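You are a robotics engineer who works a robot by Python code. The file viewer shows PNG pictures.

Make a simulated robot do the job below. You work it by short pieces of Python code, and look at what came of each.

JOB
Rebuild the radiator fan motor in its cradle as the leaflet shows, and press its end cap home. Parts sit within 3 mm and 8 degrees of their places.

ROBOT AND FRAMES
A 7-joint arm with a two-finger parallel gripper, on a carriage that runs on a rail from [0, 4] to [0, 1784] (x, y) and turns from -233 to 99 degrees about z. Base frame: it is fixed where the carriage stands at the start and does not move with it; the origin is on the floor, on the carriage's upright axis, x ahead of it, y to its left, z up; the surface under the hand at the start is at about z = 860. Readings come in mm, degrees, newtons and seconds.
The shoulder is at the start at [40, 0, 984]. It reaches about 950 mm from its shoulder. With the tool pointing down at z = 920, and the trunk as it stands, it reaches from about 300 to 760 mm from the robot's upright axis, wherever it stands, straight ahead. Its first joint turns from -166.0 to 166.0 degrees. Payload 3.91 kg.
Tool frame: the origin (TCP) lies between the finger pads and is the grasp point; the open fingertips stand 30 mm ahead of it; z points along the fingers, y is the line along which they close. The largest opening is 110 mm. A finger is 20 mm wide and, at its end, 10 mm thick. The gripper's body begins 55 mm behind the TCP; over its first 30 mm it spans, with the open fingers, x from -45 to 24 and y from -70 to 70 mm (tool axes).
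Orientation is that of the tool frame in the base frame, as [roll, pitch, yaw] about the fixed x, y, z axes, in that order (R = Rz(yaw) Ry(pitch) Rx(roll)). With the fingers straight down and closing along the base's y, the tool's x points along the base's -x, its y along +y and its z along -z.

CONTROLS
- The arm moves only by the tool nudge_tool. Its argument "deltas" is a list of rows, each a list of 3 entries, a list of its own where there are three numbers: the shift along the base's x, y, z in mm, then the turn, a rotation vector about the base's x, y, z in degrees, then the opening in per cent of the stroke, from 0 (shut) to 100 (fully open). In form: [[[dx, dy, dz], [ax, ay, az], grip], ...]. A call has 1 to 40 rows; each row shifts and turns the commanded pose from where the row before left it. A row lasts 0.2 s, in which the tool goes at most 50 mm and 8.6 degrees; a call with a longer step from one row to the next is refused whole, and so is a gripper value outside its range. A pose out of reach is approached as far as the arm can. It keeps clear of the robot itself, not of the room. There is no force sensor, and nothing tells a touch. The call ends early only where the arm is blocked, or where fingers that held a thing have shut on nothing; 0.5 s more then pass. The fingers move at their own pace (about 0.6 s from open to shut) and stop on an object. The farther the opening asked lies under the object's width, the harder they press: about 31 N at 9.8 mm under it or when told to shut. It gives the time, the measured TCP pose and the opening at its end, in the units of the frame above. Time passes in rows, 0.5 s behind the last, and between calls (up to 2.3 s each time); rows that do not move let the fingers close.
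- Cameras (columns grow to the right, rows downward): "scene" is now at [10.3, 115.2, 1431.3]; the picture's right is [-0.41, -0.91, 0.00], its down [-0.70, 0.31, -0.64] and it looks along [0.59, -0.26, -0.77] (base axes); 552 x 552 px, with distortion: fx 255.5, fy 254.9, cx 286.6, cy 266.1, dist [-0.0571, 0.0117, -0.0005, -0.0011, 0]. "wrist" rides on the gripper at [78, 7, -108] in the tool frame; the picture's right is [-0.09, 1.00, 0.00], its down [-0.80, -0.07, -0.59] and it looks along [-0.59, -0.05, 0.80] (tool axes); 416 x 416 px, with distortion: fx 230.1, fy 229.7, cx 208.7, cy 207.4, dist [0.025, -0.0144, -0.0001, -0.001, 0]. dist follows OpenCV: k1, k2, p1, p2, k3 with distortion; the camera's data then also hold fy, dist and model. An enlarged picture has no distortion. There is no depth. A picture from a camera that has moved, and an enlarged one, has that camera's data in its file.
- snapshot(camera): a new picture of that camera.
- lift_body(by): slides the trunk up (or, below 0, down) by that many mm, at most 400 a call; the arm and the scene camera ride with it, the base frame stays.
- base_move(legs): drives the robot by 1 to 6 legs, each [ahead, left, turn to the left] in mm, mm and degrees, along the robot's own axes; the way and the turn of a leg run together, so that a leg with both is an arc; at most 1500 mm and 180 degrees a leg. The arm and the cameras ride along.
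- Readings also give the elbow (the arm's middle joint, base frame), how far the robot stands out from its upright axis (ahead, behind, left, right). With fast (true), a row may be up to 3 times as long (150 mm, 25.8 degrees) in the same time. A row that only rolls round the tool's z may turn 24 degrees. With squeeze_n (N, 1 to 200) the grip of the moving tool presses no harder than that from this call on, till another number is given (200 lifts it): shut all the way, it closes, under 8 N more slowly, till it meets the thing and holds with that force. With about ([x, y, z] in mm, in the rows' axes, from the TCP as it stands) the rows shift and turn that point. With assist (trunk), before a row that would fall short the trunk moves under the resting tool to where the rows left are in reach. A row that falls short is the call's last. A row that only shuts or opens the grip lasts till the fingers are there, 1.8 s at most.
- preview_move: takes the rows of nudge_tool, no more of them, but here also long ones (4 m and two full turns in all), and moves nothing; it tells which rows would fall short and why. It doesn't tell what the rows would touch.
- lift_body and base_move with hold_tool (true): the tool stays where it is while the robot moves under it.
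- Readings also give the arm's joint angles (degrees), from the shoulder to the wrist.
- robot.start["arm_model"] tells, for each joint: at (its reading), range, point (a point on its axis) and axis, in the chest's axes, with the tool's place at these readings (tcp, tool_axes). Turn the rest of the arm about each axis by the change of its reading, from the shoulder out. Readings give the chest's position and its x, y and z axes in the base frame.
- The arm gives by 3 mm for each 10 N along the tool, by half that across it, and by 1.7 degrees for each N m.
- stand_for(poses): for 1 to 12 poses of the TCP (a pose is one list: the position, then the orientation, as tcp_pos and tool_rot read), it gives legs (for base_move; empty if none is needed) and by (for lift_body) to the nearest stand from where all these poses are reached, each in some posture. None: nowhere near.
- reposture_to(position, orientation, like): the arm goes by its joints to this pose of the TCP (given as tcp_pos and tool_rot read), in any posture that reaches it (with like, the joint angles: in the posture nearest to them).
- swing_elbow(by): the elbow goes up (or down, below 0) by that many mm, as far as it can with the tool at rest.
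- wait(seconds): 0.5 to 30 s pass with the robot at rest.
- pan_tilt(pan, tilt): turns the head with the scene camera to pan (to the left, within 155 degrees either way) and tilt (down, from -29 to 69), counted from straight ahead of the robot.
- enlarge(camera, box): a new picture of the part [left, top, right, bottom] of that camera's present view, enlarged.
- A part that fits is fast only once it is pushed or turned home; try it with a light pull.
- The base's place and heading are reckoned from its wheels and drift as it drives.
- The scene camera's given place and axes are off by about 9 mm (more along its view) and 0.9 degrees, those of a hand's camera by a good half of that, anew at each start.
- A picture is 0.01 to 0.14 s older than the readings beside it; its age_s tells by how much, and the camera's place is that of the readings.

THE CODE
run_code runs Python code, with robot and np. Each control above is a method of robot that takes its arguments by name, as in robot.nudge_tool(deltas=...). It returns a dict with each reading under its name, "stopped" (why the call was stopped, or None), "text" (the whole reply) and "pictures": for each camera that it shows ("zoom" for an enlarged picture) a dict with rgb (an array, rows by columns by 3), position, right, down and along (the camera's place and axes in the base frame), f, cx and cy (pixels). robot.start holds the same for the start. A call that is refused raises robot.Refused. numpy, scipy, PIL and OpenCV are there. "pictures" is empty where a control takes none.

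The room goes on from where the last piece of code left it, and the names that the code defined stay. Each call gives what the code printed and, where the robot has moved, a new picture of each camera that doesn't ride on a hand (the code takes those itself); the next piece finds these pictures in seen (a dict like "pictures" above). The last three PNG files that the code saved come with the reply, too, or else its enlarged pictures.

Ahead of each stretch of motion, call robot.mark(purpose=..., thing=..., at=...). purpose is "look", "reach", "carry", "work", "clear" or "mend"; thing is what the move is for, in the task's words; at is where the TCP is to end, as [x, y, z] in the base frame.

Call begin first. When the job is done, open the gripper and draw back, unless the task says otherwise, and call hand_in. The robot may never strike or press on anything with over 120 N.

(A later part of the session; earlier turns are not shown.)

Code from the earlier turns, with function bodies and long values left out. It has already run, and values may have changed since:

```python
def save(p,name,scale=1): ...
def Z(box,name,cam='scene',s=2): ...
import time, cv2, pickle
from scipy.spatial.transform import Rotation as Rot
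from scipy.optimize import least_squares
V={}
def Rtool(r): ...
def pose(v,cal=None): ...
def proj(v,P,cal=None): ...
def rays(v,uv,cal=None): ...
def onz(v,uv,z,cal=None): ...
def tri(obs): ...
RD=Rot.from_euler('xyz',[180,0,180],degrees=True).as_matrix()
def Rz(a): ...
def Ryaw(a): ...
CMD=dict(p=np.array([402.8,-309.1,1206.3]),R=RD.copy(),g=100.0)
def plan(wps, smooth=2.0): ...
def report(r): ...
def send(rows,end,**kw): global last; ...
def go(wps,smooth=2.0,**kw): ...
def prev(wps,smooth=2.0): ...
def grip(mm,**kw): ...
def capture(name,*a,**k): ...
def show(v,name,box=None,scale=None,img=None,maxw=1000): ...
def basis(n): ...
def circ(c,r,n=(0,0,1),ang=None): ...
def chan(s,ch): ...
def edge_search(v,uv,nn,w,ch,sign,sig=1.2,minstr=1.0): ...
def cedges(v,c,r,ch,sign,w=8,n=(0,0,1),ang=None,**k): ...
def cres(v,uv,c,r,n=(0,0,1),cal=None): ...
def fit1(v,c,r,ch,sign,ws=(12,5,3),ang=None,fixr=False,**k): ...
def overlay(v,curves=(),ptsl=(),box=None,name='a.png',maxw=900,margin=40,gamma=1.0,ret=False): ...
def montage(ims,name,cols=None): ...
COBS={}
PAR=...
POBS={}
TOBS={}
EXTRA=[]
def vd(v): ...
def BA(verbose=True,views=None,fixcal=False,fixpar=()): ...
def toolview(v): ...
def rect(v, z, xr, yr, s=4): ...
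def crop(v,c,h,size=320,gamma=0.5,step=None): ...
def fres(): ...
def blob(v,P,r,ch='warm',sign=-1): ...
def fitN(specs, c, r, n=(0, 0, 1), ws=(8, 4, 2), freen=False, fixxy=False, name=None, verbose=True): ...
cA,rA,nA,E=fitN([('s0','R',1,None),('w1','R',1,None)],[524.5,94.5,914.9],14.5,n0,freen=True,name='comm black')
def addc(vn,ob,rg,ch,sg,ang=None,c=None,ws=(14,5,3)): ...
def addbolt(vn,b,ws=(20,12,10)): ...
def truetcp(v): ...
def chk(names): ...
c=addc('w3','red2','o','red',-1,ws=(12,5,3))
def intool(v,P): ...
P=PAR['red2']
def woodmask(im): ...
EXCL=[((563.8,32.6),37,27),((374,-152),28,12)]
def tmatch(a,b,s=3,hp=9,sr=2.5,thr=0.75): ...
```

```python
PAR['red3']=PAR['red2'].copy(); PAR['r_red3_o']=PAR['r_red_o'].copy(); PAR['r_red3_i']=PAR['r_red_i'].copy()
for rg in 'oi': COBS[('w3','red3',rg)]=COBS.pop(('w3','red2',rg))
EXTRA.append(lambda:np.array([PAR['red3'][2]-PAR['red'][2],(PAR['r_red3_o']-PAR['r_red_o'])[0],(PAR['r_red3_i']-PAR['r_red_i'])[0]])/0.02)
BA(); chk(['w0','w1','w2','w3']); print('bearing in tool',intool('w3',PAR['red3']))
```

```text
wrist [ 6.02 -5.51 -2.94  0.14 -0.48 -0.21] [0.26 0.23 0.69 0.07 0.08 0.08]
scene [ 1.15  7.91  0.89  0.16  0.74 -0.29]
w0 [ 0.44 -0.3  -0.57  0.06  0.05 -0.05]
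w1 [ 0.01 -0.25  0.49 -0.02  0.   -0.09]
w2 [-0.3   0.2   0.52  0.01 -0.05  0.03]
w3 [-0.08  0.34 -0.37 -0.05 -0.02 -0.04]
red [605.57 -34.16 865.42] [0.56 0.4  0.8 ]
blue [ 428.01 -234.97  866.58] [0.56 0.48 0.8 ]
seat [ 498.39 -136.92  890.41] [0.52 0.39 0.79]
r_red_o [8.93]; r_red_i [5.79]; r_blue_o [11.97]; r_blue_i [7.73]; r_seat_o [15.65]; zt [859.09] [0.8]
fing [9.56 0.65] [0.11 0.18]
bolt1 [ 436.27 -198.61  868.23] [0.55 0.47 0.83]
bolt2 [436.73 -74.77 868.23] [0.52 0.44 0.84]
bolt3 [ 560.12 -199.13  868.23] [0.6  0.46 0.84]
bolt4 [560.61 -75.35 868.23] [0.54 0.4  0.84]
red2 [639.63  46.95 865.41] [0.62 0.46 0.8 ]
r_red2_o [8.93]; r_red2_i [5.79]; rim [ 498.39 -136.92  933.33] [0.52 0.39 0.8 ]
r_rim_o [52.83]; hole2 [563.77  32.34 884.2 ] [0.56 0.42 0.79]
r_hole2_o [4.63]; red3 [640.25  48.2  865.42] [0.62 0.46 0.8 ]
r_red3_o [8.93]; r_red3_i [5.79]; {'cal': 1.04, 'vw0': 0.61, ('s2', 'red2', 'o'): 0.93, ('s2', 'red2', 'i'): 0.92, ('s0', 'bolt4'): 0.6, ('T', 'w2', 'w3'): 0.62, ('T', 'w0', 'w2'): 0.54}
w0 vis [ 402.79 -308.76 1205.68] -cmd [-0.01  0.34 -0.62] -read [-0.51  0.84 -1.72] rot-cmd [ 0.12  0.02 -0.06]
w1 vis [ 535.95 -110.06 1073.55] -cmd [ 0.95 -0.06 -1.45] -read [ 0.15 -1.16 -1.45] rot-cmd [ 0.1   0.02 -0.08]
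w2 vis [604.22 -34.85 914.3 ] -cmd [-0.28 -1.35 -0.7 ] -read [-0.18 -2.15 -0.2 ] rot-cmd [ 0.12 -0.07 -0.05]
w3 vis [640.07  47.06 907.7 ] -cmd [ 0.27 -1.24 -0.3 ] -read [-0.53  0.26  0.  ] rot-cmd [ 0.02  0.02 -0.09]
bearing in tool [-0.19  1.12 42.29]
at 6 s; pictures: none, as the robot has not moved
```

```python
r=go([dict(p=CMD['p']+[0.1,1.0,-15.4],v=10)],smooth=1.2)
v=capture('w4',region=[160,150,250,240])
def heldcircle(vn,c0,r_,ch,sg,ws=(14,6,3),freen=True,ang=None):
    V['_t']=toolview(V[vn]); v=V['_t']; c=np.array(c0,float); n=np.array([0,0,1.])
    for w in ws:
        e=cedges(v,c,r_,ch,sg,w,n=n,ang=ang,minstr=0.4)
        s=least_squares(lambda x:np.r_[cres(v,e,x[:3],r_,[x[3],x[4],1])[0],x[3:5]*(0.0 if (freen and w<5) else 1e3)],[*c,*(n[:2]/n[2])],loss='soft_l1',f_scale=0.1); c=s.x[:3]; n=np.array([s.x[3],s.x[4],1])
    print(vn,'in tool',c,'tilt deg',np.degrees(n[:2]),len(e),round(float(np.median(np.abs(s.fun))),3)); return c,n/np.linalg.norm(n),e
c,n,e=heldcircle('w4',[0,0,27],8.96,'red',-1)
overlay(v,ptsl=[e],margin=150,maxw=500,gamma=.6)
```

```text
t 7.3 cmd [639.9  49.3 892.6] tcp [640.8, 49.3, 892.1] err [ 0.9  0.  -0.5] rerr [ 0.1 -0.   0. ] open 32.7 stopped None J [11.2, 42.4, 25.3, 80.9, -19.2, 60.9, 17.6]
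w4 in tool [-0.35  0.29 27.76] tilt deg [-0.55 -0.44] 120 0.013
a.png box [24, 24, 480, 458] scale 1.096
at 7 s; pictures: scene, a.png
```

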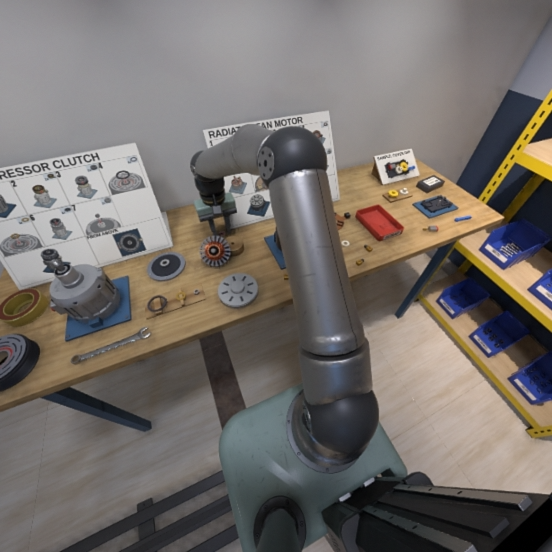

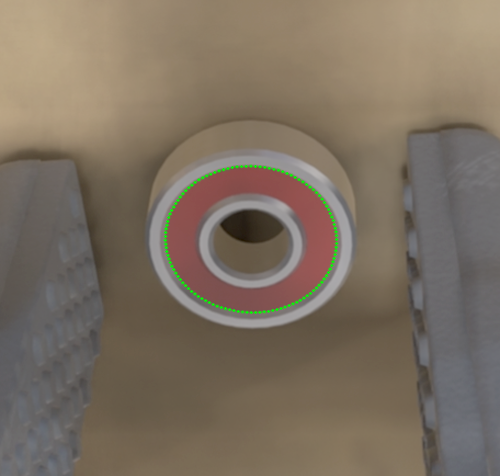

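```python
r=grip(0,squeeze_n=14)
v=capture('w5',region=[160,150,250,240])
c,n,e=heldcircle('w5',[0,0,27.5],8.96,'red',-1)
overlay(v,ptsl=[e],margin=150,maxw=500,gamma=.6)
```

```text
t 8.5 cmd [639.9  49.3 892.6] tcp [640.8, 49.5, 891.9] err [ 0.9  0.2 -0.7] rerr [ 0.1 -0.   0. ] open 20.9 stopped None J [11.2, 42.4, 25.3, 80.8, -19.2, 60.9, 17.6]
w5 in tool [-0.18 -0.07 27.44] tilt deg [-0.65 -0.63] 120 0.015
a.png box [20, 25, 477, 459] scale 1.094
at 9 s; pictures: scene, a.png
```

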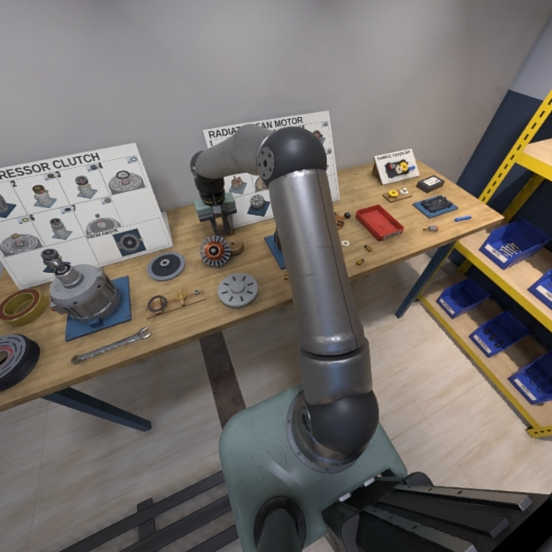

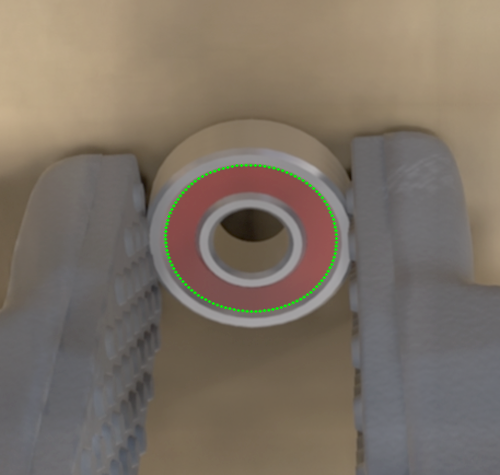

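```python
robot.mark(purpose='carry',thing='red bearing',at=[498,-137,920])
r=go([dict(p=[632,42,950],v=30),dict(p=[545,-75,1000]),dict(p=[498.2,-136.4,992]),dict(p=[498.2,-136.4,938],v=22)])
v=capture('w6',region=[0,0,416,265])
c,n,e=heldcircle('w6',[0,0,27.5],8.96,'red',-1)
overlay(v,[circ(PAR['seat'],15.65),circ(PAR['rim'],52.9)],box=[0,0,2500,1600],maxw=1000,gamma=.7)
```

```text
t 11.5 cmd [ 498.2 -136.4  938. ] tcp [497.9, -137.1, 938.4] err [-0.3 -0.7  0.4] rerr [ 0.1 -0.1  0. ] open 20.9 stopped None J [37.3, 21.9, 25.3, 106.5, -11.3, 54.1, -6.8]
w6 in tool [-0.27 -0.1  27.56] tilt deg [-0.49 -0.31] 120 0.017
a.png box [0, 0, 2490, 1592] scale 0.402
at 12 s; pictures: scene, a.png
```

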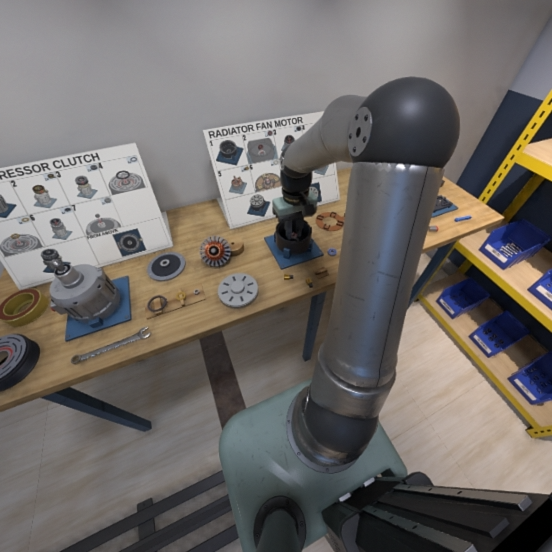

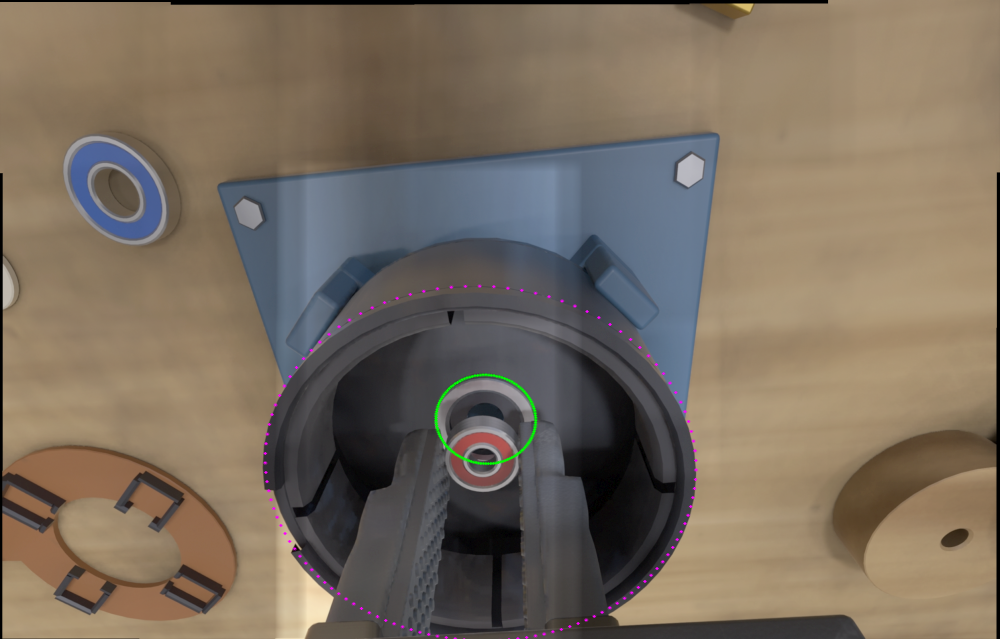

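```python
for rg in 'oi': COBS.pop(('s2','red2',rg))
addc('w6','seat','o','gray',-1,ang=np.arange(100,260,1.5),ws=(12,5,3))
addc('w6','rim','o','warm',1,ang=np.r_[40:70:1,-72:-45:1,-120:-104:1],ws=(6,3))
c=addc('w6','blue','o','blue',-1); addc('w6','blue','i','blue',1,c=c,ws=(5,3))
addbolt('w6','bolt1'); addbolt('w6','bolt2')
for a,b in [('w0','w6'),('w1','w6')]: tmatch(a,b)
BA(); chk(['w0','w1','w2','w3','w6']); print('seat in tool',intool('w6',PAR['seat']))
C=PAR['seat']
overlay('w6',[circ(C,15.7),circ(C,12.7),circ(C-[0,0,1],11.7),circ(C-[0,0,4],6)],maxw=700,gamma=.6)
```

```text
w6 seat o [ 499.06 -137.32  890.41] 15.33 92 0.134
w6 rim o [ 499.89 -138.89  933.33] 52.07 16 0.03
w6 blue o [ 428.96 -236.18  866.58] 12.02 120 0.025
w6 blue i [ 428.95 -236.2   866.58] 7.85 120 0.019
w6 bolt1 [ 437.34 -199.59  868.23] 4.15 120
w6 bolt2 [437.78 -74.72 868.23] 4.16 120
w0 w6 58 46 shift [ 1.42 -0.33] sd [0.31 0.97] res [0.07 0.09]
w1 w6 57 48 shift [ 1.54 -0.19] sd [0.24 0.98] res [0.08 0.1 ]
wrist [ 5.92 -5.51 -2.94  0.14 -0.45 -0.22] [0.24 0.22 0.69 0.07 0.08 0.07]
scene [ 1.71  7.18  0.51  0.14  0.69 -0.31]
w0 [ 0.53 -0.34 -0.55  0.05  0.01 -0.05]
w1 [ 0.01 -0.32  0.72 -0.02 -0.03 -0.09]
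w2 [-0.24  0.03  0.79  0.03 -0.08  0.05]
w3 [-0.01  0.27  0.08 -0.04 -0.02 -0.03]
w6 [-0.21  0.35 -1.03 -0.02  0.12 -0.  ]
red [605.56 -34.2  866.09] [0.55 0.37 0.78]
blue [ 428.3  -235.    866.99] [0.53 0.44 0.78]
seat [ 498.56 -136.94  890.44] [0.49 0.35 0.77]
r_red_o [8.92]; r_red_i [5.79]; r_blue_o [11.94]; r_blue_i [7.76]; r_seat_o [15.7]; zt [859.47] [0.78]
fing [9.56 0.65] [0.11 0.18]
bolt1 [ 436.57 -198.65  868.68] [0.51 0.42 0.81]
bolt2 [436.96 -74.89 868.68] [0.49 0.39 0.81]
bolt3 [ 560.31 -199.09  868.68] [0.58 0.43 0.81]
bolt4 [560.75 -75.4  868.68] [0.52 0.36 0.81]
red2 [639.47  46.68 866.09] [0.61 0.44 0.78]
r_red2_o [8.92]; r_red2_i [5.79]; rim [ 498.55 -136.94  933.81] [0.49 0.35 0.77]
r_rim_o [52.76]; hole2 [563.88  32.23 884.54] [0.54 0.39 0.77]
r_hole2_o [4.63]; red3 [640.22  48.18 866.09] [0.61 0.44 0.78]
r_red3_o [8.92]; r_red3_i [5.79]; {'cal': 1.01, 'vw0': 0.62, 'vw1': 0.63, 'vw2': 0.66, 'vw6': 0.86, ('w6', 'seat', 'o'): 1.22, ('s0', 'bolt4'): 0.59, ('T', 'w2', 'w3'): 0.6}
w0 vis [ 402.94 -308.81 1205.75] -cmd [ 0.14  0.29 -0.55] -read [-0.36  0.79 -1.65] rot-cmd [ 0.11 -0.01 -0.06]
w1 vis [ 536.03 -110.13 1073.83] -cmd [ 1.03 -0.13 -1.17] -read [ 0.23 -1.23 -1.17] rot-cmd [ 0.1  -0.01 -0.07]
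w2 vis [604.35 -34.96 914.61] -cmd [-0.15 -1.46 -0.39] -read [-0.05 -2.26  0.11] rot-cmd [ 0.14 -0.1  -0.04]
w3 vis [640.15  47.02 908.16] -cmd [ 0.35 -1.28  0.16] -read [-0.45  0.22  0.46] rot-cmd [ 0.03  0.01 -0.08]
w6 vis [ 498.76 -137.12  937.62] -cmd [ 0.56 -0.72 -0.38] -read [ 0.86 -0.02 -0.78] rot-cmd [ 0.19  0.02 -0.01]
seat in tool [ 0.19  0.03 47.18]
a.png box [1042, 902, 1372, 1204] scale 2.121
at 12 s; pictures: a.png
```

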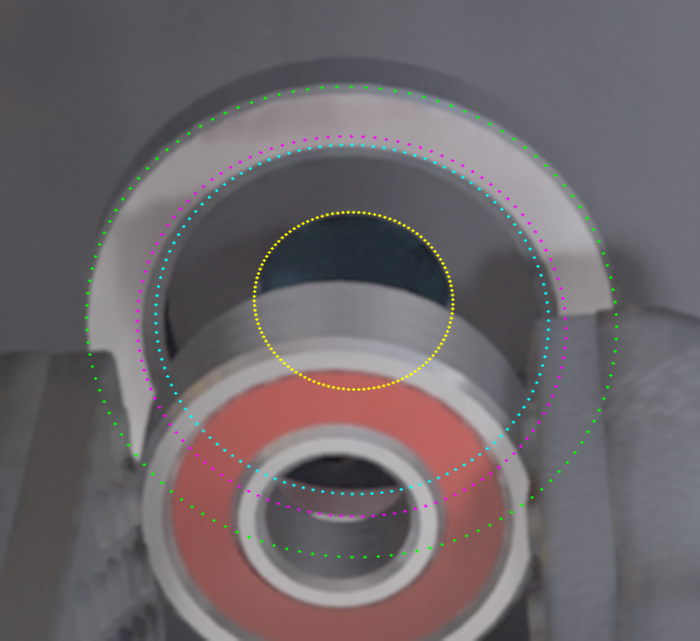

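```python
PAR['r_seat_t']=np.array([15.3]); COBS[('w6','seat','t')]=COBS.pop(('w6','seat','o'))
BA(False); s=intool('w6',PAR['seat']); c,n,e=heldcircle('w6',[0,0,27.5],PAR['r_red_o'][0],'red',-1,freen=False); print('seat',s,PAR['seat'],PAR['r_seat_t'],PAR['r_red_o'],PAR['r_rim_o'],PAR['zt'],PAR['rim'])
d=CMD['R']@(s-c); print(d)
assert np.abs(d[:2]).max()<1
r=go([dict(p=CMD['p']+[d[0],d[1],-9],v=8),dict(p=CMD['p']+[d[0],d[1],-(s[2]-30)-0.2],v=4)],smooth=1.2)
v=capture('w7',region=[140,130,270,260])
c,n,e=heldcircle('w7',[0,0,27.5],PAR['r_red_o'][0],'red',-1)
overlay(v,ptsl=[e],margin=130,maxw=600,gamma=.6)
```

```text
w6 in tool [ 0.36 -0.   26.53] tilt deg [-0. -0.] 120 0.022
seat [ 0.19  0.03 47.18] [ 498.56 -136.94  890.44] [15.71] [8.92] [52.76] [859.47] [ 498.55 -136.94  933.81]
[  0.17   0.03 -20.65]
t 12.7 cmd [ 498.37 -136.37  920.62] tcp [498.7, -136.5, 921.3] err [ 0.33 -0.13  0.68] rerr [ 0.1 -0.1  0. ] open 20.9 stopped None J [36.7, 23.2, 24.8, 107.5, -12.1, 51.8, -6.2]
w7 in tool [ 0.33 -0.01 26.62] tilt deg [-0.35 -0.29] 120 0.017
a.png box [159, 165, 577, 558] scale 1.435
at 13 s; pictures: scene, a.png
```

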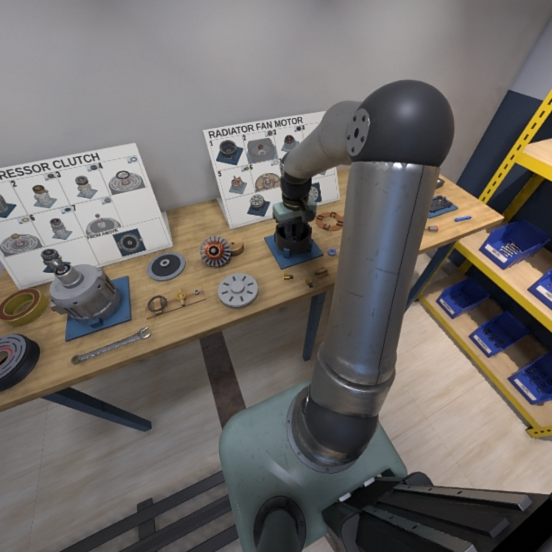

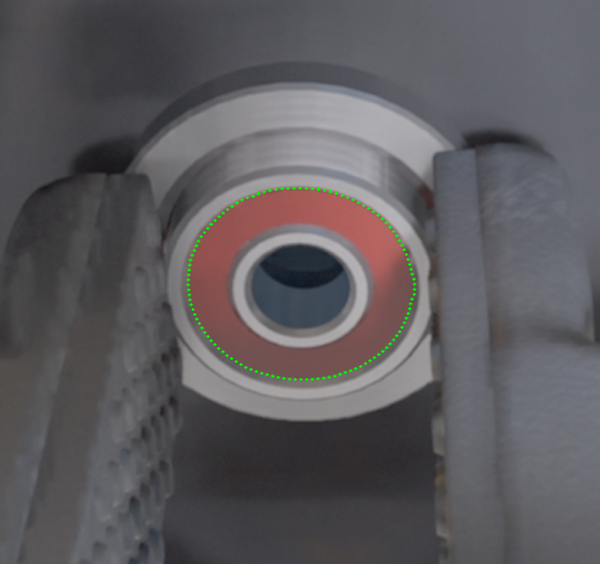

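```python
cs,ns,es=heldcircle('w7',[0.2,0,30.3],15.7,'gray',-1,ang=np.r_[135:225:1.5,-38:38:1.5],freen=False,ws=(8,4,2))
tv=toolview(V['w7'])
overlay(tv,[circ(cs,15.7),circ(c+[0,0,-0.4],11),circ(cs+[0,0,4],6),circ(c+[0,0,6.6],4)],ptsl=[es],maxw=700,gamma=.6)
print(cs-c)
```

```text
w7 in tool [-0.6  -0.21 31.5 ] tilt deg [ 0. -0.] 108 0.012
a.png box [194, 187, 542, 497] scale 2.011
[-0.93 -0.2   4.88]
at 13 s; pictures: a.png
```

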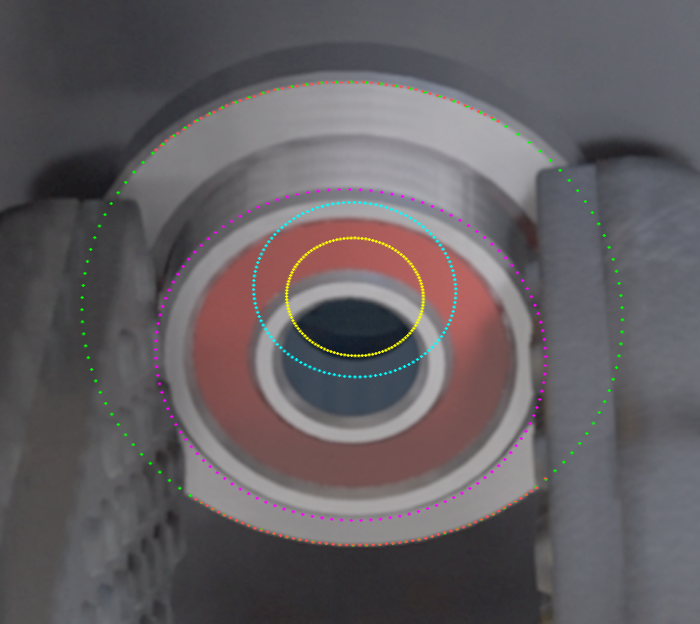

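```python
robot.mark(purpose='clear',thing='red bearing',at=[498,-136,1000])
r=grip(34)
v=capture('w8',region=[140,130,270,260])
c,n,e=heldcircle('w8',[0,0,27.5],PAR['r_red_o'][0],'red',-1)
cs,ns,es=heldcircle('w8',[0.2,0,30.3],15.52,'gray',-1,ang=np.r_[125:235:1.5,-50:50:1.5],freen=False,ws=(8,4,2))
print(cs-c)
overlay(v,ptsl=[e,es],margin=70,maxw=600,gamma=.6)
```

```text
t 13.3 cmd [ 498.37 -136.37  920.62] tcp [496.5, -136.8, 919.6] err [-1.87 -0.43 -1.02] rerr [ 0.1 -0.   0. ] open 33.7 stopped None J [36.7, 23.3, 24.7, 107.6, -12.2, 51.7, -6.2]
w8 in tool [ 0.15 -0.06 27.23] tilt deg [-0.28 -0.33] 120 0.015
w8 in tool [ 0.2  -0.05 28.73] tilt deg [-0. -0.] 141 0.012
[0.05 0.01 1.5 ]
a.png box [182, 163, 553, 534] scale 1.617
at 13 s; pictures: scene, a.png
```

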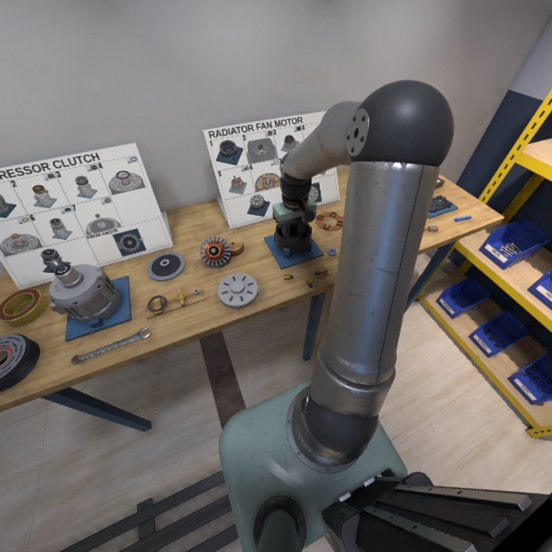

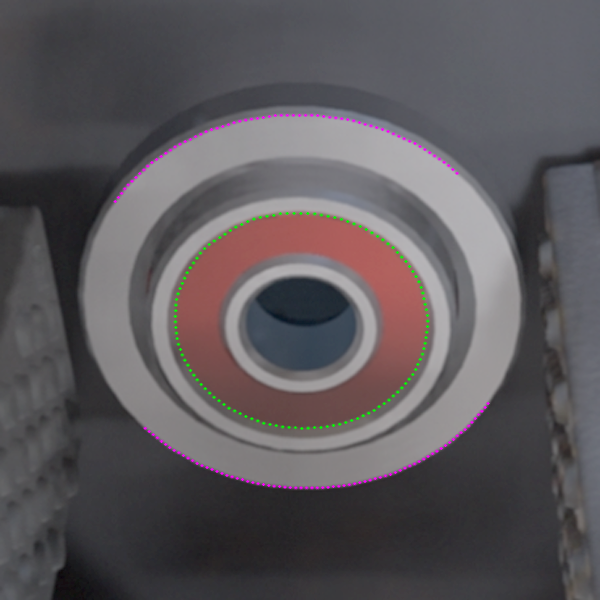

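```python
cA,rA,_,EA=fitN([('s0','R',1,None),('w1','R',1,None)],cA,14.2,nA,freen=True,name='comm black'); print(_)
n0=np.array([-0.66,0.11,0.745])
cT,rT,nT,ET=fitN([('s0','blue',-1,np.arange(0,360,1.)),('w1','blue',-1,np.arange(10,175,1.))],cA-27*n0,43,n0,freen=True,ws=(8,4,2,2),name='stack top')
nA=(cA-cT); print(np.linalg.norm(nA)); nA/=np.linalg.norm(nA); print(nA*100,np.degrees(np.arccos(nA[2])),np.degrees(np.arctan2(nA[1],nA[0])))
cur=[circ(cT,rT,nA),circ(cT-nA*16,rT,nA),circ(cA,17,nA),circ(cA-nA*16,17,nA),circ(cA+nA*13,5,nA)]
print('lowest',cur[1][:,2].min())
montage([overlay(n,cur,ret=True,maxw=520,margin=10,gamma=.7) for n in ['s0','w1','w2','w3']],'a.png',2)
```

```text
comm black [525.21  93.2  915.4 ] r 14.18 n [-64.49  16.81  74.55] mad 0.028 [120, 104]
[-0.64  0.17  0.75]
stack top [540.51  89.45 897.71] r 42.96 n [-68.45  13.93  71.56] mad 0.172 [347, 60]
23.6838245642155
[-64.61  15.85  74.66] 41.70399550805973 166.21545740500324
lowest 857.1870517963144
at 13 s; pictures: a.png
```

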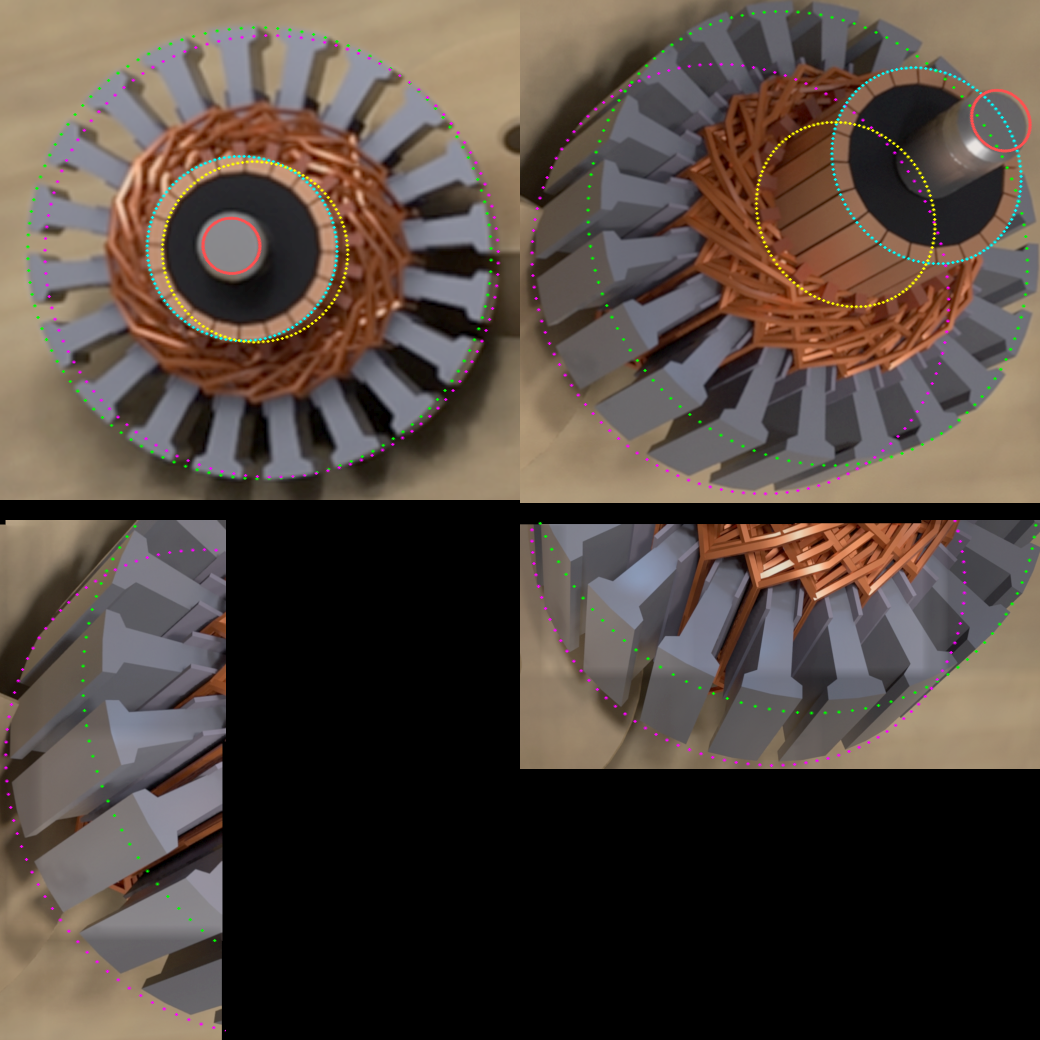

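```python
def nv(t,a): t,a=np.radians([t,a]); return np.array([np.sin(t)*np.cos(a),np.sin(t)*np.sin(a),np.cos(t)])
def fitarm(x,specs,ws=(7,4,3,2),prior=None):
    x=np.array(x,float)
    def model(x,k):
        n=nv(x[3],x[4]); c=x[:3]
        return {'blk':(c,x[5]),'top':(c-n*x[6],x[8]),'bot':(c-n*x[7],x[8]),'sh':(c+n*x[9],x[10])}[k]+(n,)
    x0=x.copy()
    for w in ws:
        E=[]
        for vn,k,ch,sg,ang in specs:
            c,r_,n=model(x,k); sc=np.sqrt(300/np.linalg.norm(pose(V[vn])[0]-c)); E.append(cedges(V[vn],c,r_,ch,sg,max(2,round(w*sc**2)),n=n,ang=np.arange(0,360,1.5) if ang is None else ang,minstr=0.8))
        def f(x): return np.concatenate([cres(V[s[0]],e,*model(x,s[1]))[0] for s,e in zip(specs,E) if len(e)]+[(x-x0)*(0.01 if prior is None else np.array(prior))])
        s=least_squares(f,x,loss='cauchy',f_scale=0.12 if w<5 else 0.3); x=s.x
    print(x,[(sp[0],sp[1],len(e),round(float(np.median(np.abs(cres(V[sp[0]],e,*model(x,sp[1]))[0]))),2)) for sp,e in zip(specs,E) if len(e)])
    return x,[circ(*model(x,k)) for k in ('top','bot','blk','sh')]
ASP=[('s0','blk','R',1,None),('w1','blk','R',1,None),('s0','top','blue',-1,None),('w1','top','B',-1,None),('w2','top','B',-1,np.arange(-170,-30,1.)),('w3','top','B',-1,np.arange(-90,60,1.)),
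('w3','bot','blue',-1,np.arange(-70,10,1.)),('w1','bot','blue',-1,np.arange(-80,0,1.)),('w1','sh','gray',0,None),('s0','sh','gray',-1,None)]
xa,cur=fitarm([*cA,41.8,167.5,14.18,21,39,42,13,5],ASP)
print('lowest',cur[1][:,2].min())
montage([overlay(n,cur,ret=True,maxw=520,margin=10,gamma=.7) for n in ['w1','w3']],'a.png',2)
```

```text
[525.19  93.18 915.41  41.62 165.31  14.18  20.41  38.5   42.93  11.42   6.  ] [('s0', 'blk', 240, 0.02), ('w1', 'blk', 209, 0.04), ('s0', 'top', 229, 0.09), ('w1', 'top', 145, 0.06), ('w2', 'top', 62, 0.1), ('w3', 'top', 93, 0.03), ('w3', 'bot', 57, 0.03), ('w1', 'bot', 66, 0.05), ('w1', 'sh', 204, 0.08), ('s0', 'sh', 240, 0.08)]
lowest 858.1288614756145
at 13 s; pictures: a.png
```

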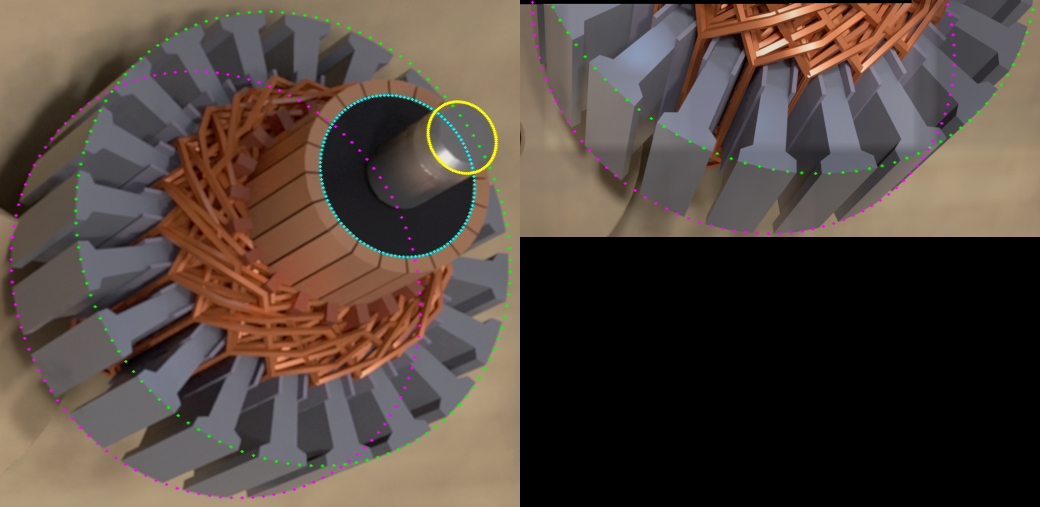

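```python
def Rtilt(t,az): return Rz(az-180)@Rot.from_euler('y',-t,degrees=True).as_matrix()@RD
cA=xa[:3]; nA=nv(41.2,165.3); RA=Rtilt(41.2,165.3)
up=dict(p=[498.4,-136.4,1000],v=30)
wps=[up,dict(p=cA+nA*92+[0,-14,0],R=RA,g=56),dict(p=cA+nA*48,v=22)]
prev(wps+[dict(p=cA+nA*17)])
robot.mark(purpose='reach',thing='armature',at=[float(x) for x in np.round(cA+nA*17)])
r=go(wps)
v=capture('w9',region=[0,0,416,265])
overlay(v,cur,box=[0,0,2500,1600],maxw=1000,gamma=.7)
```

```text
14 every row is in reach
t 16.3 cmd [494.61 101.21 951.53] tcp [494.1, 101.8, 951.8] err [-0.51  0.59  0.27] rerr [-0.22  0.06 -0.3 ] open 55.9 stopped None J [16.4, 10.3, 42.2, 131.6, -82.0, 31.4, 108.5]
a.png box [0, 0, 2490, 1592] scale 0.402
at 16 s; pictures: scene, a.png
```

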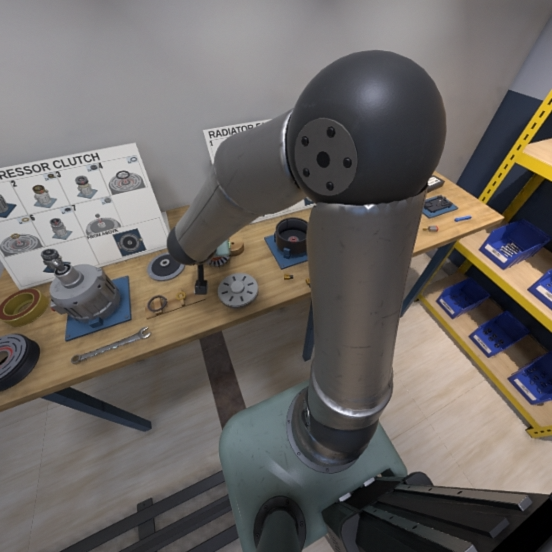

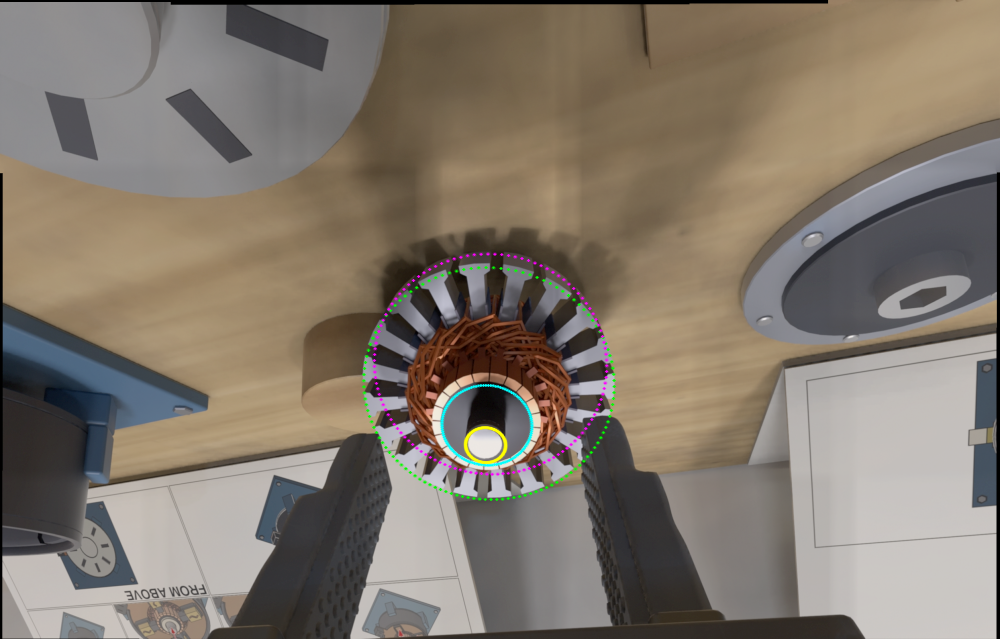

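```python
AD=dict(blk=(0,14.18),top=(20.4,42.9),bot=(38.4,42.9),sh=(-12.4,5.0),cu=(0,16.95))
def heldarm(vn,x,ws=(10,5,3),freedims=False,specs=None):
    v=toolview(V[vn]); x=np.r_[np.array(x,float)[:5],0,0,0,0]
    specs=specs or [('blk','warm',1,np.r_[0:140:2,220:360:2]),('top','B',-1,np.r_[-75:75:0.7,125:235:1]),('sh','gray',-1,np.r_[0:360:5])]
    def model(x,k):
        n=np.array([x[3],x[4],1]); n/=np.linalg.norm(n); h,r_=AD[k]
        if k=='top': h=h+x[5]
        if k=='blk': r_=r_+x[6]
        if k=='sh': h=h+x[7]; r_=r_+x[8]
        return x[:3]+h*n,r_,n
    for w in ws:
        E=[]
        for k,ch,sg,ang in specs:
            c,r_,n=model(x,k); E.append(cedges(v,c,r_,ch,sg,min(w,4) if k=='sh' else w,n=n,ang=ang,minstr=1.5))
        s=least_squares(lambda x:np.concatenate([cres(v,e,*model(x,sp[0]))[0] for sp,e in zip(specs,E) if len(e)]+[x[5:]*(0.01 if freedims and w<6 else 1e3)]),x,loss='cauchy' if w<6 else 'soft_l1',f_scale=0.08); x=s.x
    print(vn,'comm top in tool',x[:3],'tilt',np.degrees(x[3:5]),'dims',x[5:],[(len(e),round(float(np.median(np.abs(cres(v,e,*model(x,sp[0]))[0]))),3)) for sp,e in zip(specs,E) if len(e)])
    return x[:5],[circ(*model(x,k)) for k in ('top','bot','blk','sh')]
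xh,cu=heldarm('w9',[0,0,48,0,0],freedims=True)
overlay(toolview(V['w9']),cu,maxw=700,margin=10)
```

```text
w9 comm top in tool [ 0.47  0.5  47.81] tilt [-0.57  0.17] dims [-0.12 -0.03 -0.24  0.02] [(140, 0.048), (254, 0.019), (72, 0.011)]
a.png box [892, 612, 1539, 1248] scale 1.082
at 16 s; pictures: a.png
```

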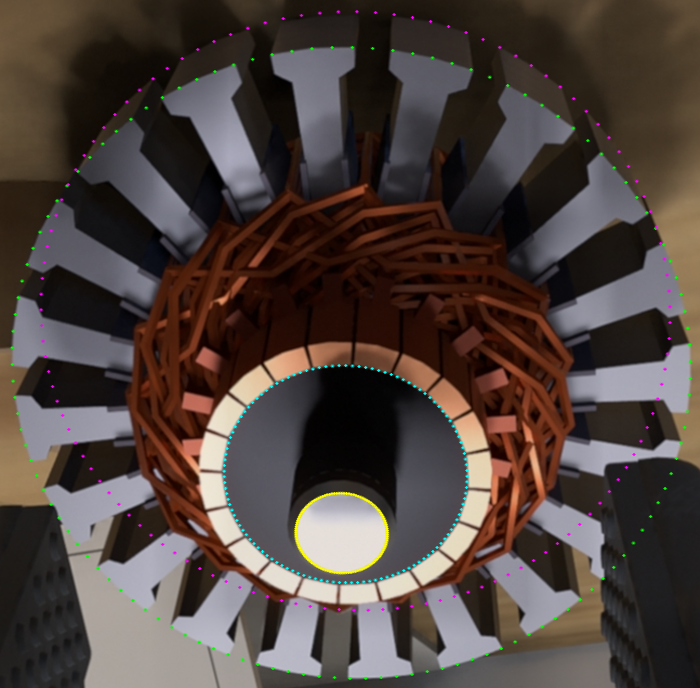

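```python
def alignz(n):  # rotation (tool axes) taking z to n
    n=np.array(n,float)/np.linalg.norm(n); a=np.cross([0,0,1],n); s=np.linalg.norm(a); return Rot.from_rotvec(a/max(s,1e-12)*np.arcsin(s)).as_matrix()
n=np.array([xh[3],xh[4],1]); n/=np.linalg.norm(n)
p=CMD['p']+CMD['R']@(xh[:3]-n*18.3); R=CMD['R']@alignz(n)
r=go([dict(p=p,R=R,v=12,g=48)],smooth=1.4)
v=capture('w10',region=[135,105,265,235]); xh,cu=heldarm('w10',[0,0,18.3,0,0],freedims=True)
if np.abs(xh[:2]).max()<1.5 and abs(xh[2]-18.3)<2:
    r=grip(0,squeeze_n=200)
    v=capture('w11',region=[135,105,265,235]); xh,cu=heldarm('w11',xh,freedims=True)
overlay(toolview(v),cu,maxw=600,margin=40)
```

```text
t 17.6 cmd [513.06  96.83 928.89] tcp [512.4, 99.3, 929.7] err [-0.66  2.47  0.81] rerr [-0.2   0.02 -0.18] open 48.5 stopped None J [15.0, 15.7, 40.0, 130.6, -91.3, 32.8, 115.6]
w10 comm top in tool [-0.21  0.33 18.69] tilt [ 0.02 -0.02] dims [-0.1  -0.02 -0.07 -0.01] [(140, 0.06), (221, 0.022), (72, 0.032)]
t 18.1 cmd [513.06  96.83 928.89] tcp [512.5, 99.6, 929.8] err [-0.56  2.77  0.91] rerr [-0.11  0.1  -0.11] open 33.6 stopped None J [15.0, 15.6, 40.1, 130.6, -91.2, 32.7, 115.5]
w11 comm top in tool [-0.1   0.1  18.77] tilt [-0.02 -0.52] dims [-0.03  0.03  0.01 -0.  ] [(140, 0.048), (214, 0.021), (72, 0.018)]
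a.png box [2, 11, 780, 769] scale 0.771
at 18 s; pictures: scene, a.png
```

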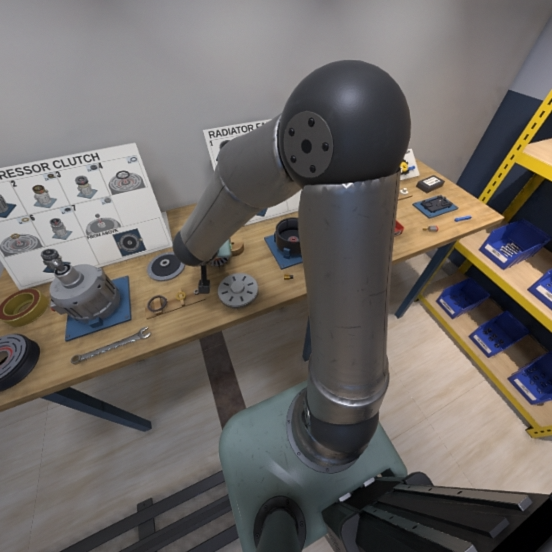

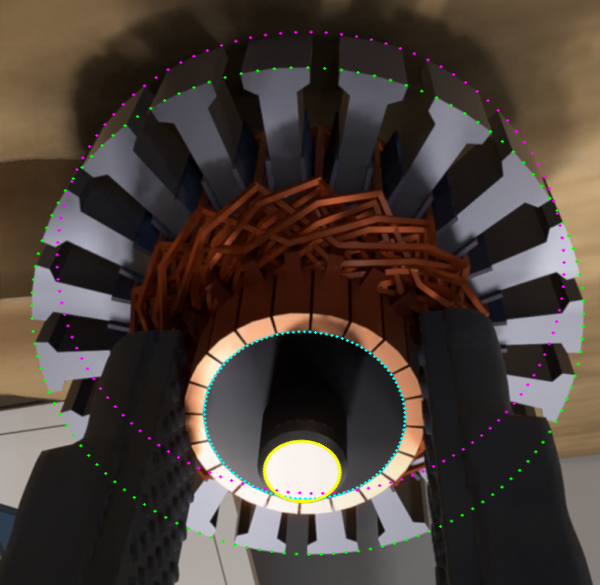

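```python
robot.mark(purpose='carry',thing='armature',at=[498,-137,960])
wps=[dict(p=CMD['p']+[-2,3,24],v=14),dict(p=[512,72,1022],R=Ryaw(-3)),dict(p=[501,-70,1050],R=Ryaw(0),v=35),dict(p=[498.3,-136.5,1038],v=25)]
prev(wps,2.5); r=go(wps,smooth=2.5)
v=capture('w12',region=[0,0,416,265]); xh,cu=heldarm('w12',xh,ws=(20,10,5,3),freedims=True)
overlay(toolview(v),cu,box=[0,0,2500,1600],maxw=1000,gamma=.7)
```

```text
17 every row is in reach
t 22.0 cmd [ 498.3 -136.5 1038. ] tcp [498.3, -135.7, 1038.0] err [0.  0.8 0. ] rerr [-0.2  0.1  0. ] open 33.6 stopped None J [60.5, 22.0, 56.3, 97.6, -19.4, 70.9, 0.4]
w12 comm top in tool [ 0.04  0.12 18.39] tilt [-0.12 -0.7 ] dims [-0.48  0.02 -0.29  0.08] [(140, 0.033), (109, 0.035), (46, 0.049)]
a.png box [0, 0, 2490, 1592] scale 0.402
at 22 s; pictures: scene, a.png
```

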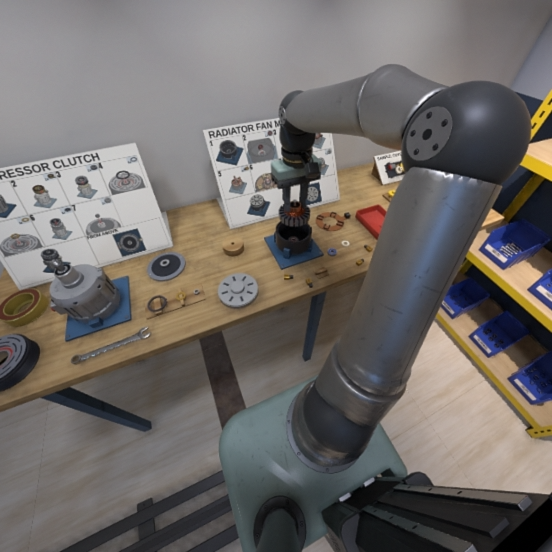

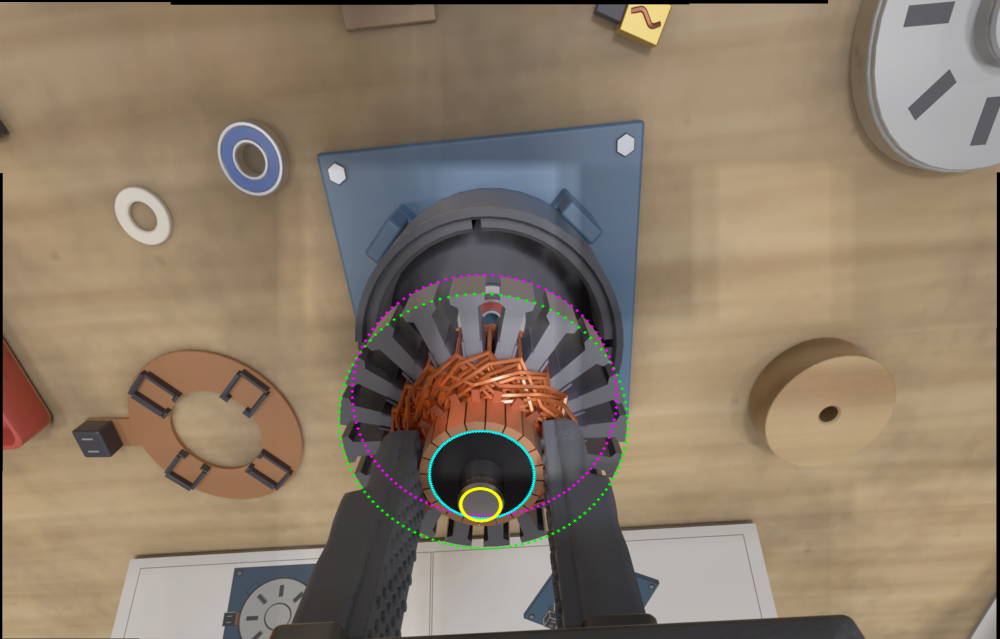

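```python
def BA1(vn):
    v=V[vn]; z=PAR['zt'][0]
    C=[(k,e[::max(1,len(e)//30)]) for k,e in COBS.items() if k[0]==vn]; Pp=[(k,u) for k,u in POBS.items() if k[0]==vn]
    T=[(k,onz(V[k[0]],ua,z),ub) for k,(ua,ub) in TOBS.items() if k[1]==vn]
    def parts(x):
        v['d']=x.copy(); o={'pr':x/([0.8]*3+[0.1]*3)}
        for (_,ob,rg),e in C:
            rr,t=cres(v,e,PAR[ob],PAR['r_%s_%s'%(ob,rg)][0]); rr=rr-0.8*rr.mean(); o[ob+rg]=rr/(t/v['f']*0.35+0.02)/np.sqrt(len(e)/4)
        for (_,nm),uv in Pp: o[nm]=(proj(v,PAR[nm])[0]-uv)/1.0
        for k,A,ub in T: o[k[0]]=((A-onz(v,ub,z))[:,:2]/[0.15,0.3]).ravel()/np.sqrt(max(1,len(A)/20))
        return o
    s=least_squares(lambda x:np.concatenate(list(parts(x).values())),vd(v),loss='soft_l1',f_scale=2.5); o=parts(s.x)
    print(vn,'d',s.x,{k:round(float(np.sqrt(np.mean(r**2))),2) for k,r in o.items()})
import io,contextlib
def locate(vn,bolts=('bolt1','bolt2'),blue=True,refs=('w0','w1')):
    with contextlib.redirect_stdout(io.StringIO()):
        for b in bolts: addbolt(vn,b)
        if blue: c=addc(vn,'blue','o','blue',-1); addc(vn,'blue','i','blue',1,c=c,ws=(5,3))
        BA1(vn)
        for a in refs: tmatch(a,vn)
    BA1(vn); chk([vn])
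locate('w12'); addc('w12','hole2','o','gray',1,ws=(6,3))
sp=[('blk','warm',1,np.r_[0:140:2,220:360:2]),('top','blue',-1,np.r_[-82:82:0.7,125:235:1]),('bot','gray',0,np.r_[-50:50:1.]),('sh','gray',-1,np.r_[0:360:5])]
xh,cu=heldarm('w12',xh,ws=(5,3,3),freedims=True,specs=sp)
xh2,cu=heldarm('w12',xh,ws=(5,3,3),freedims=False,specs=sp)
def armworld(vn,xh):
    p,R=truetcp(V[vn]); n=np.array([xh[3],xh[4],1]); n/=np.linalg.norm(n); return p+R@xh[:3],R@n
c,n=armworld('w12',xh2); print('comm',c,'down axis deg',np.degrees(n[:2]),'tip',c+71*n,'seat',PAR['seat'])
v=capture('s3','scene',[250,180,342,272])
montage([overlay(v,[circ(c+20.4*n,42.9,n),circ(c+38.4*n,42.9,n),circ(c+71*n,4,n)],maxw=600,margin=70,gamma=.6,ret=True),overlay(toolview(V['w12']),cu,maxw=600,margin=10,gamma=.7,ret=True)],'a.png')
```

```text
w12 d [-0.51  0.62  1.04 -0.01  0.03 -0.02] {'pr': 0.69, 'blueo': 0.11, 'bluei': 0.1, 'bolt1': 0.35, 'bolt2': 0.29, 'w0': 0.15, 'w1': 0.14}
w12 vis [ 498.77 -136.66 1038.42] -cmd [ 0.47 -0.16  0.42] -read [ 0.47 -0.96  0.42] rot-cmd [-0.04  0.17 -0.01]
w12 hole2 o [563.85  32.16 884.54] 4.59 120 0.025
w12 comm top in tool [-0.29  0.07 18.91] tilt [ 0.02 -0.57] dims [ 0.12  0.09 -0.31  0.11] [(140, 0.033), (197, 0.027), (72, 0.019), (46, 0.05)]
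w12 comm top in tool [-0.29  0.07 19.  ] tilt [ 0.01 -0.55] dims [ 0.  0. -0. -0.] [(140, 0.082), (198, 0.026), (72, 0.021), (32, 0.052)]
comm [ 499.   -136.61 1019.42] down axis deg [-0.18 -0.59] tip [ 498.78 -137.34  948.43] seat [ 498.56 -136.94  890.44]
at 22 s; pictures: a.png
```

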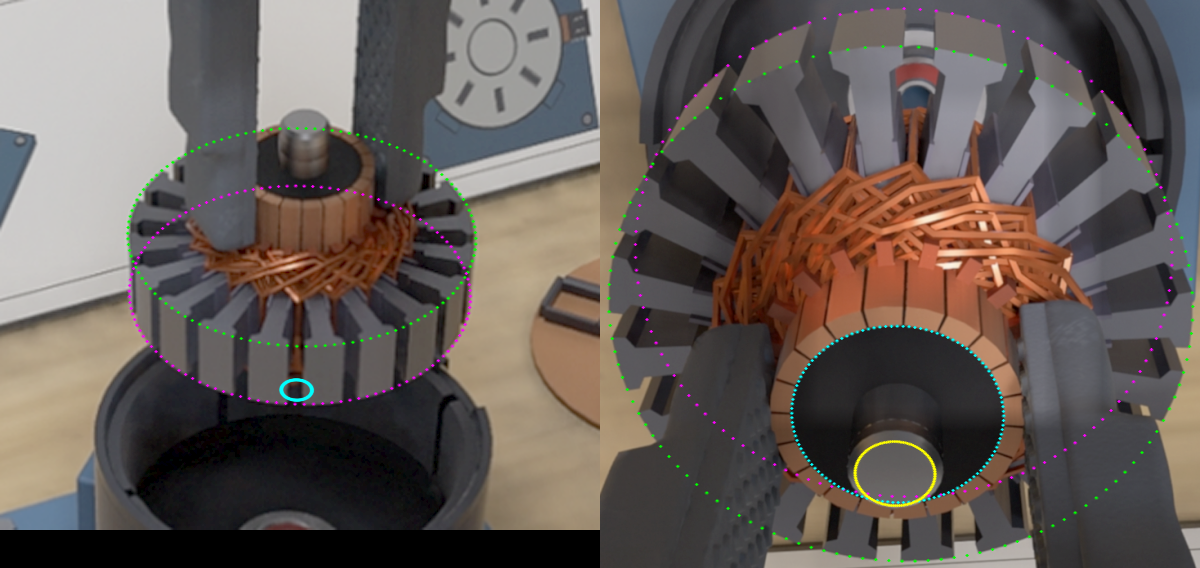

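```python
def correct(vn,c,n,target):
    # pose command that puts the held point c on target with axis n straight down
    p,R=truetcp(V[vn]); a=np.cross(n,[0,0,-1]); dR=Rot.from_rotvec(a).as_matrix()
    pnew=np.array(target)-dR@(c-p)
    return V[vn]['cp']+(pnew-p),dR@V[vn]['cR']
C=PAR['seat'].copy()
p,R=correct('w12',c,n,[C[0],C[1],c[2]-48])
r=go([dict(p=p,R=R,v=16)],smooth=1.8)
v=capture('w13',region=[0,0,416,265]); locate('w13')
xh2,cu=heldarm('w13',xh,ws=(5,3,3),freedims=False,specs=sp)
c,n=armworld('w13',xh2); print('comm',c,'down axis deg',np.degrees(n[:2]),'tip',c+71*n,'seat',PAR['seat'])
overlay(toolview(v),cu,maxw=700,margin=140,gamma=.7)
```

```text
t 23.3 cmd [ 497.8  -137.03  990.  ] tcp [499.0, -137.0, 989.5] err [ 1.2   0.03 -0.5 ] rerr [ 0.21 -0.02  0.  ] open 33.6 stopped None J [59.3, 24.6, 54.1, 102.5, -21.1, 63.9, 1.8]
w13 d [0.17 0.13 0.45 0.05 0.01 0.11] {'pr': 0.55, 'blueo': 0.09, 'bluei': 0.09, 'bolt1': 0.21, 'bolt2': 0.31, 'w0': 0.2, 'w1': 0.15}
w13 vis [ 498.69 -136.92  989.65] -cmd [ 0.9   0.11 -0.34] -read [-0.31  0.08  0.15] rot-cmd [ 0.31 -0.05 -0.03]
w13 comm top in tool [-0.25  0.07 18.9 ] tilt [ 0.04 -0.57] dims [ 0.  0. -0. -0.] [(140, 0.073), (94, 0.021), (58, 0.04), (47, 0.04)]
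comm [ 499.02 -136.56  970.76] down axis deg [0.19 0.33] tip [ 499.25 -136.16  899.76] seat [ 498.56 -136.94  890.44]
a.png box [705, 544, 1700, 1501] scale 0.704
at 23 s; pictures: scene, a.png
```

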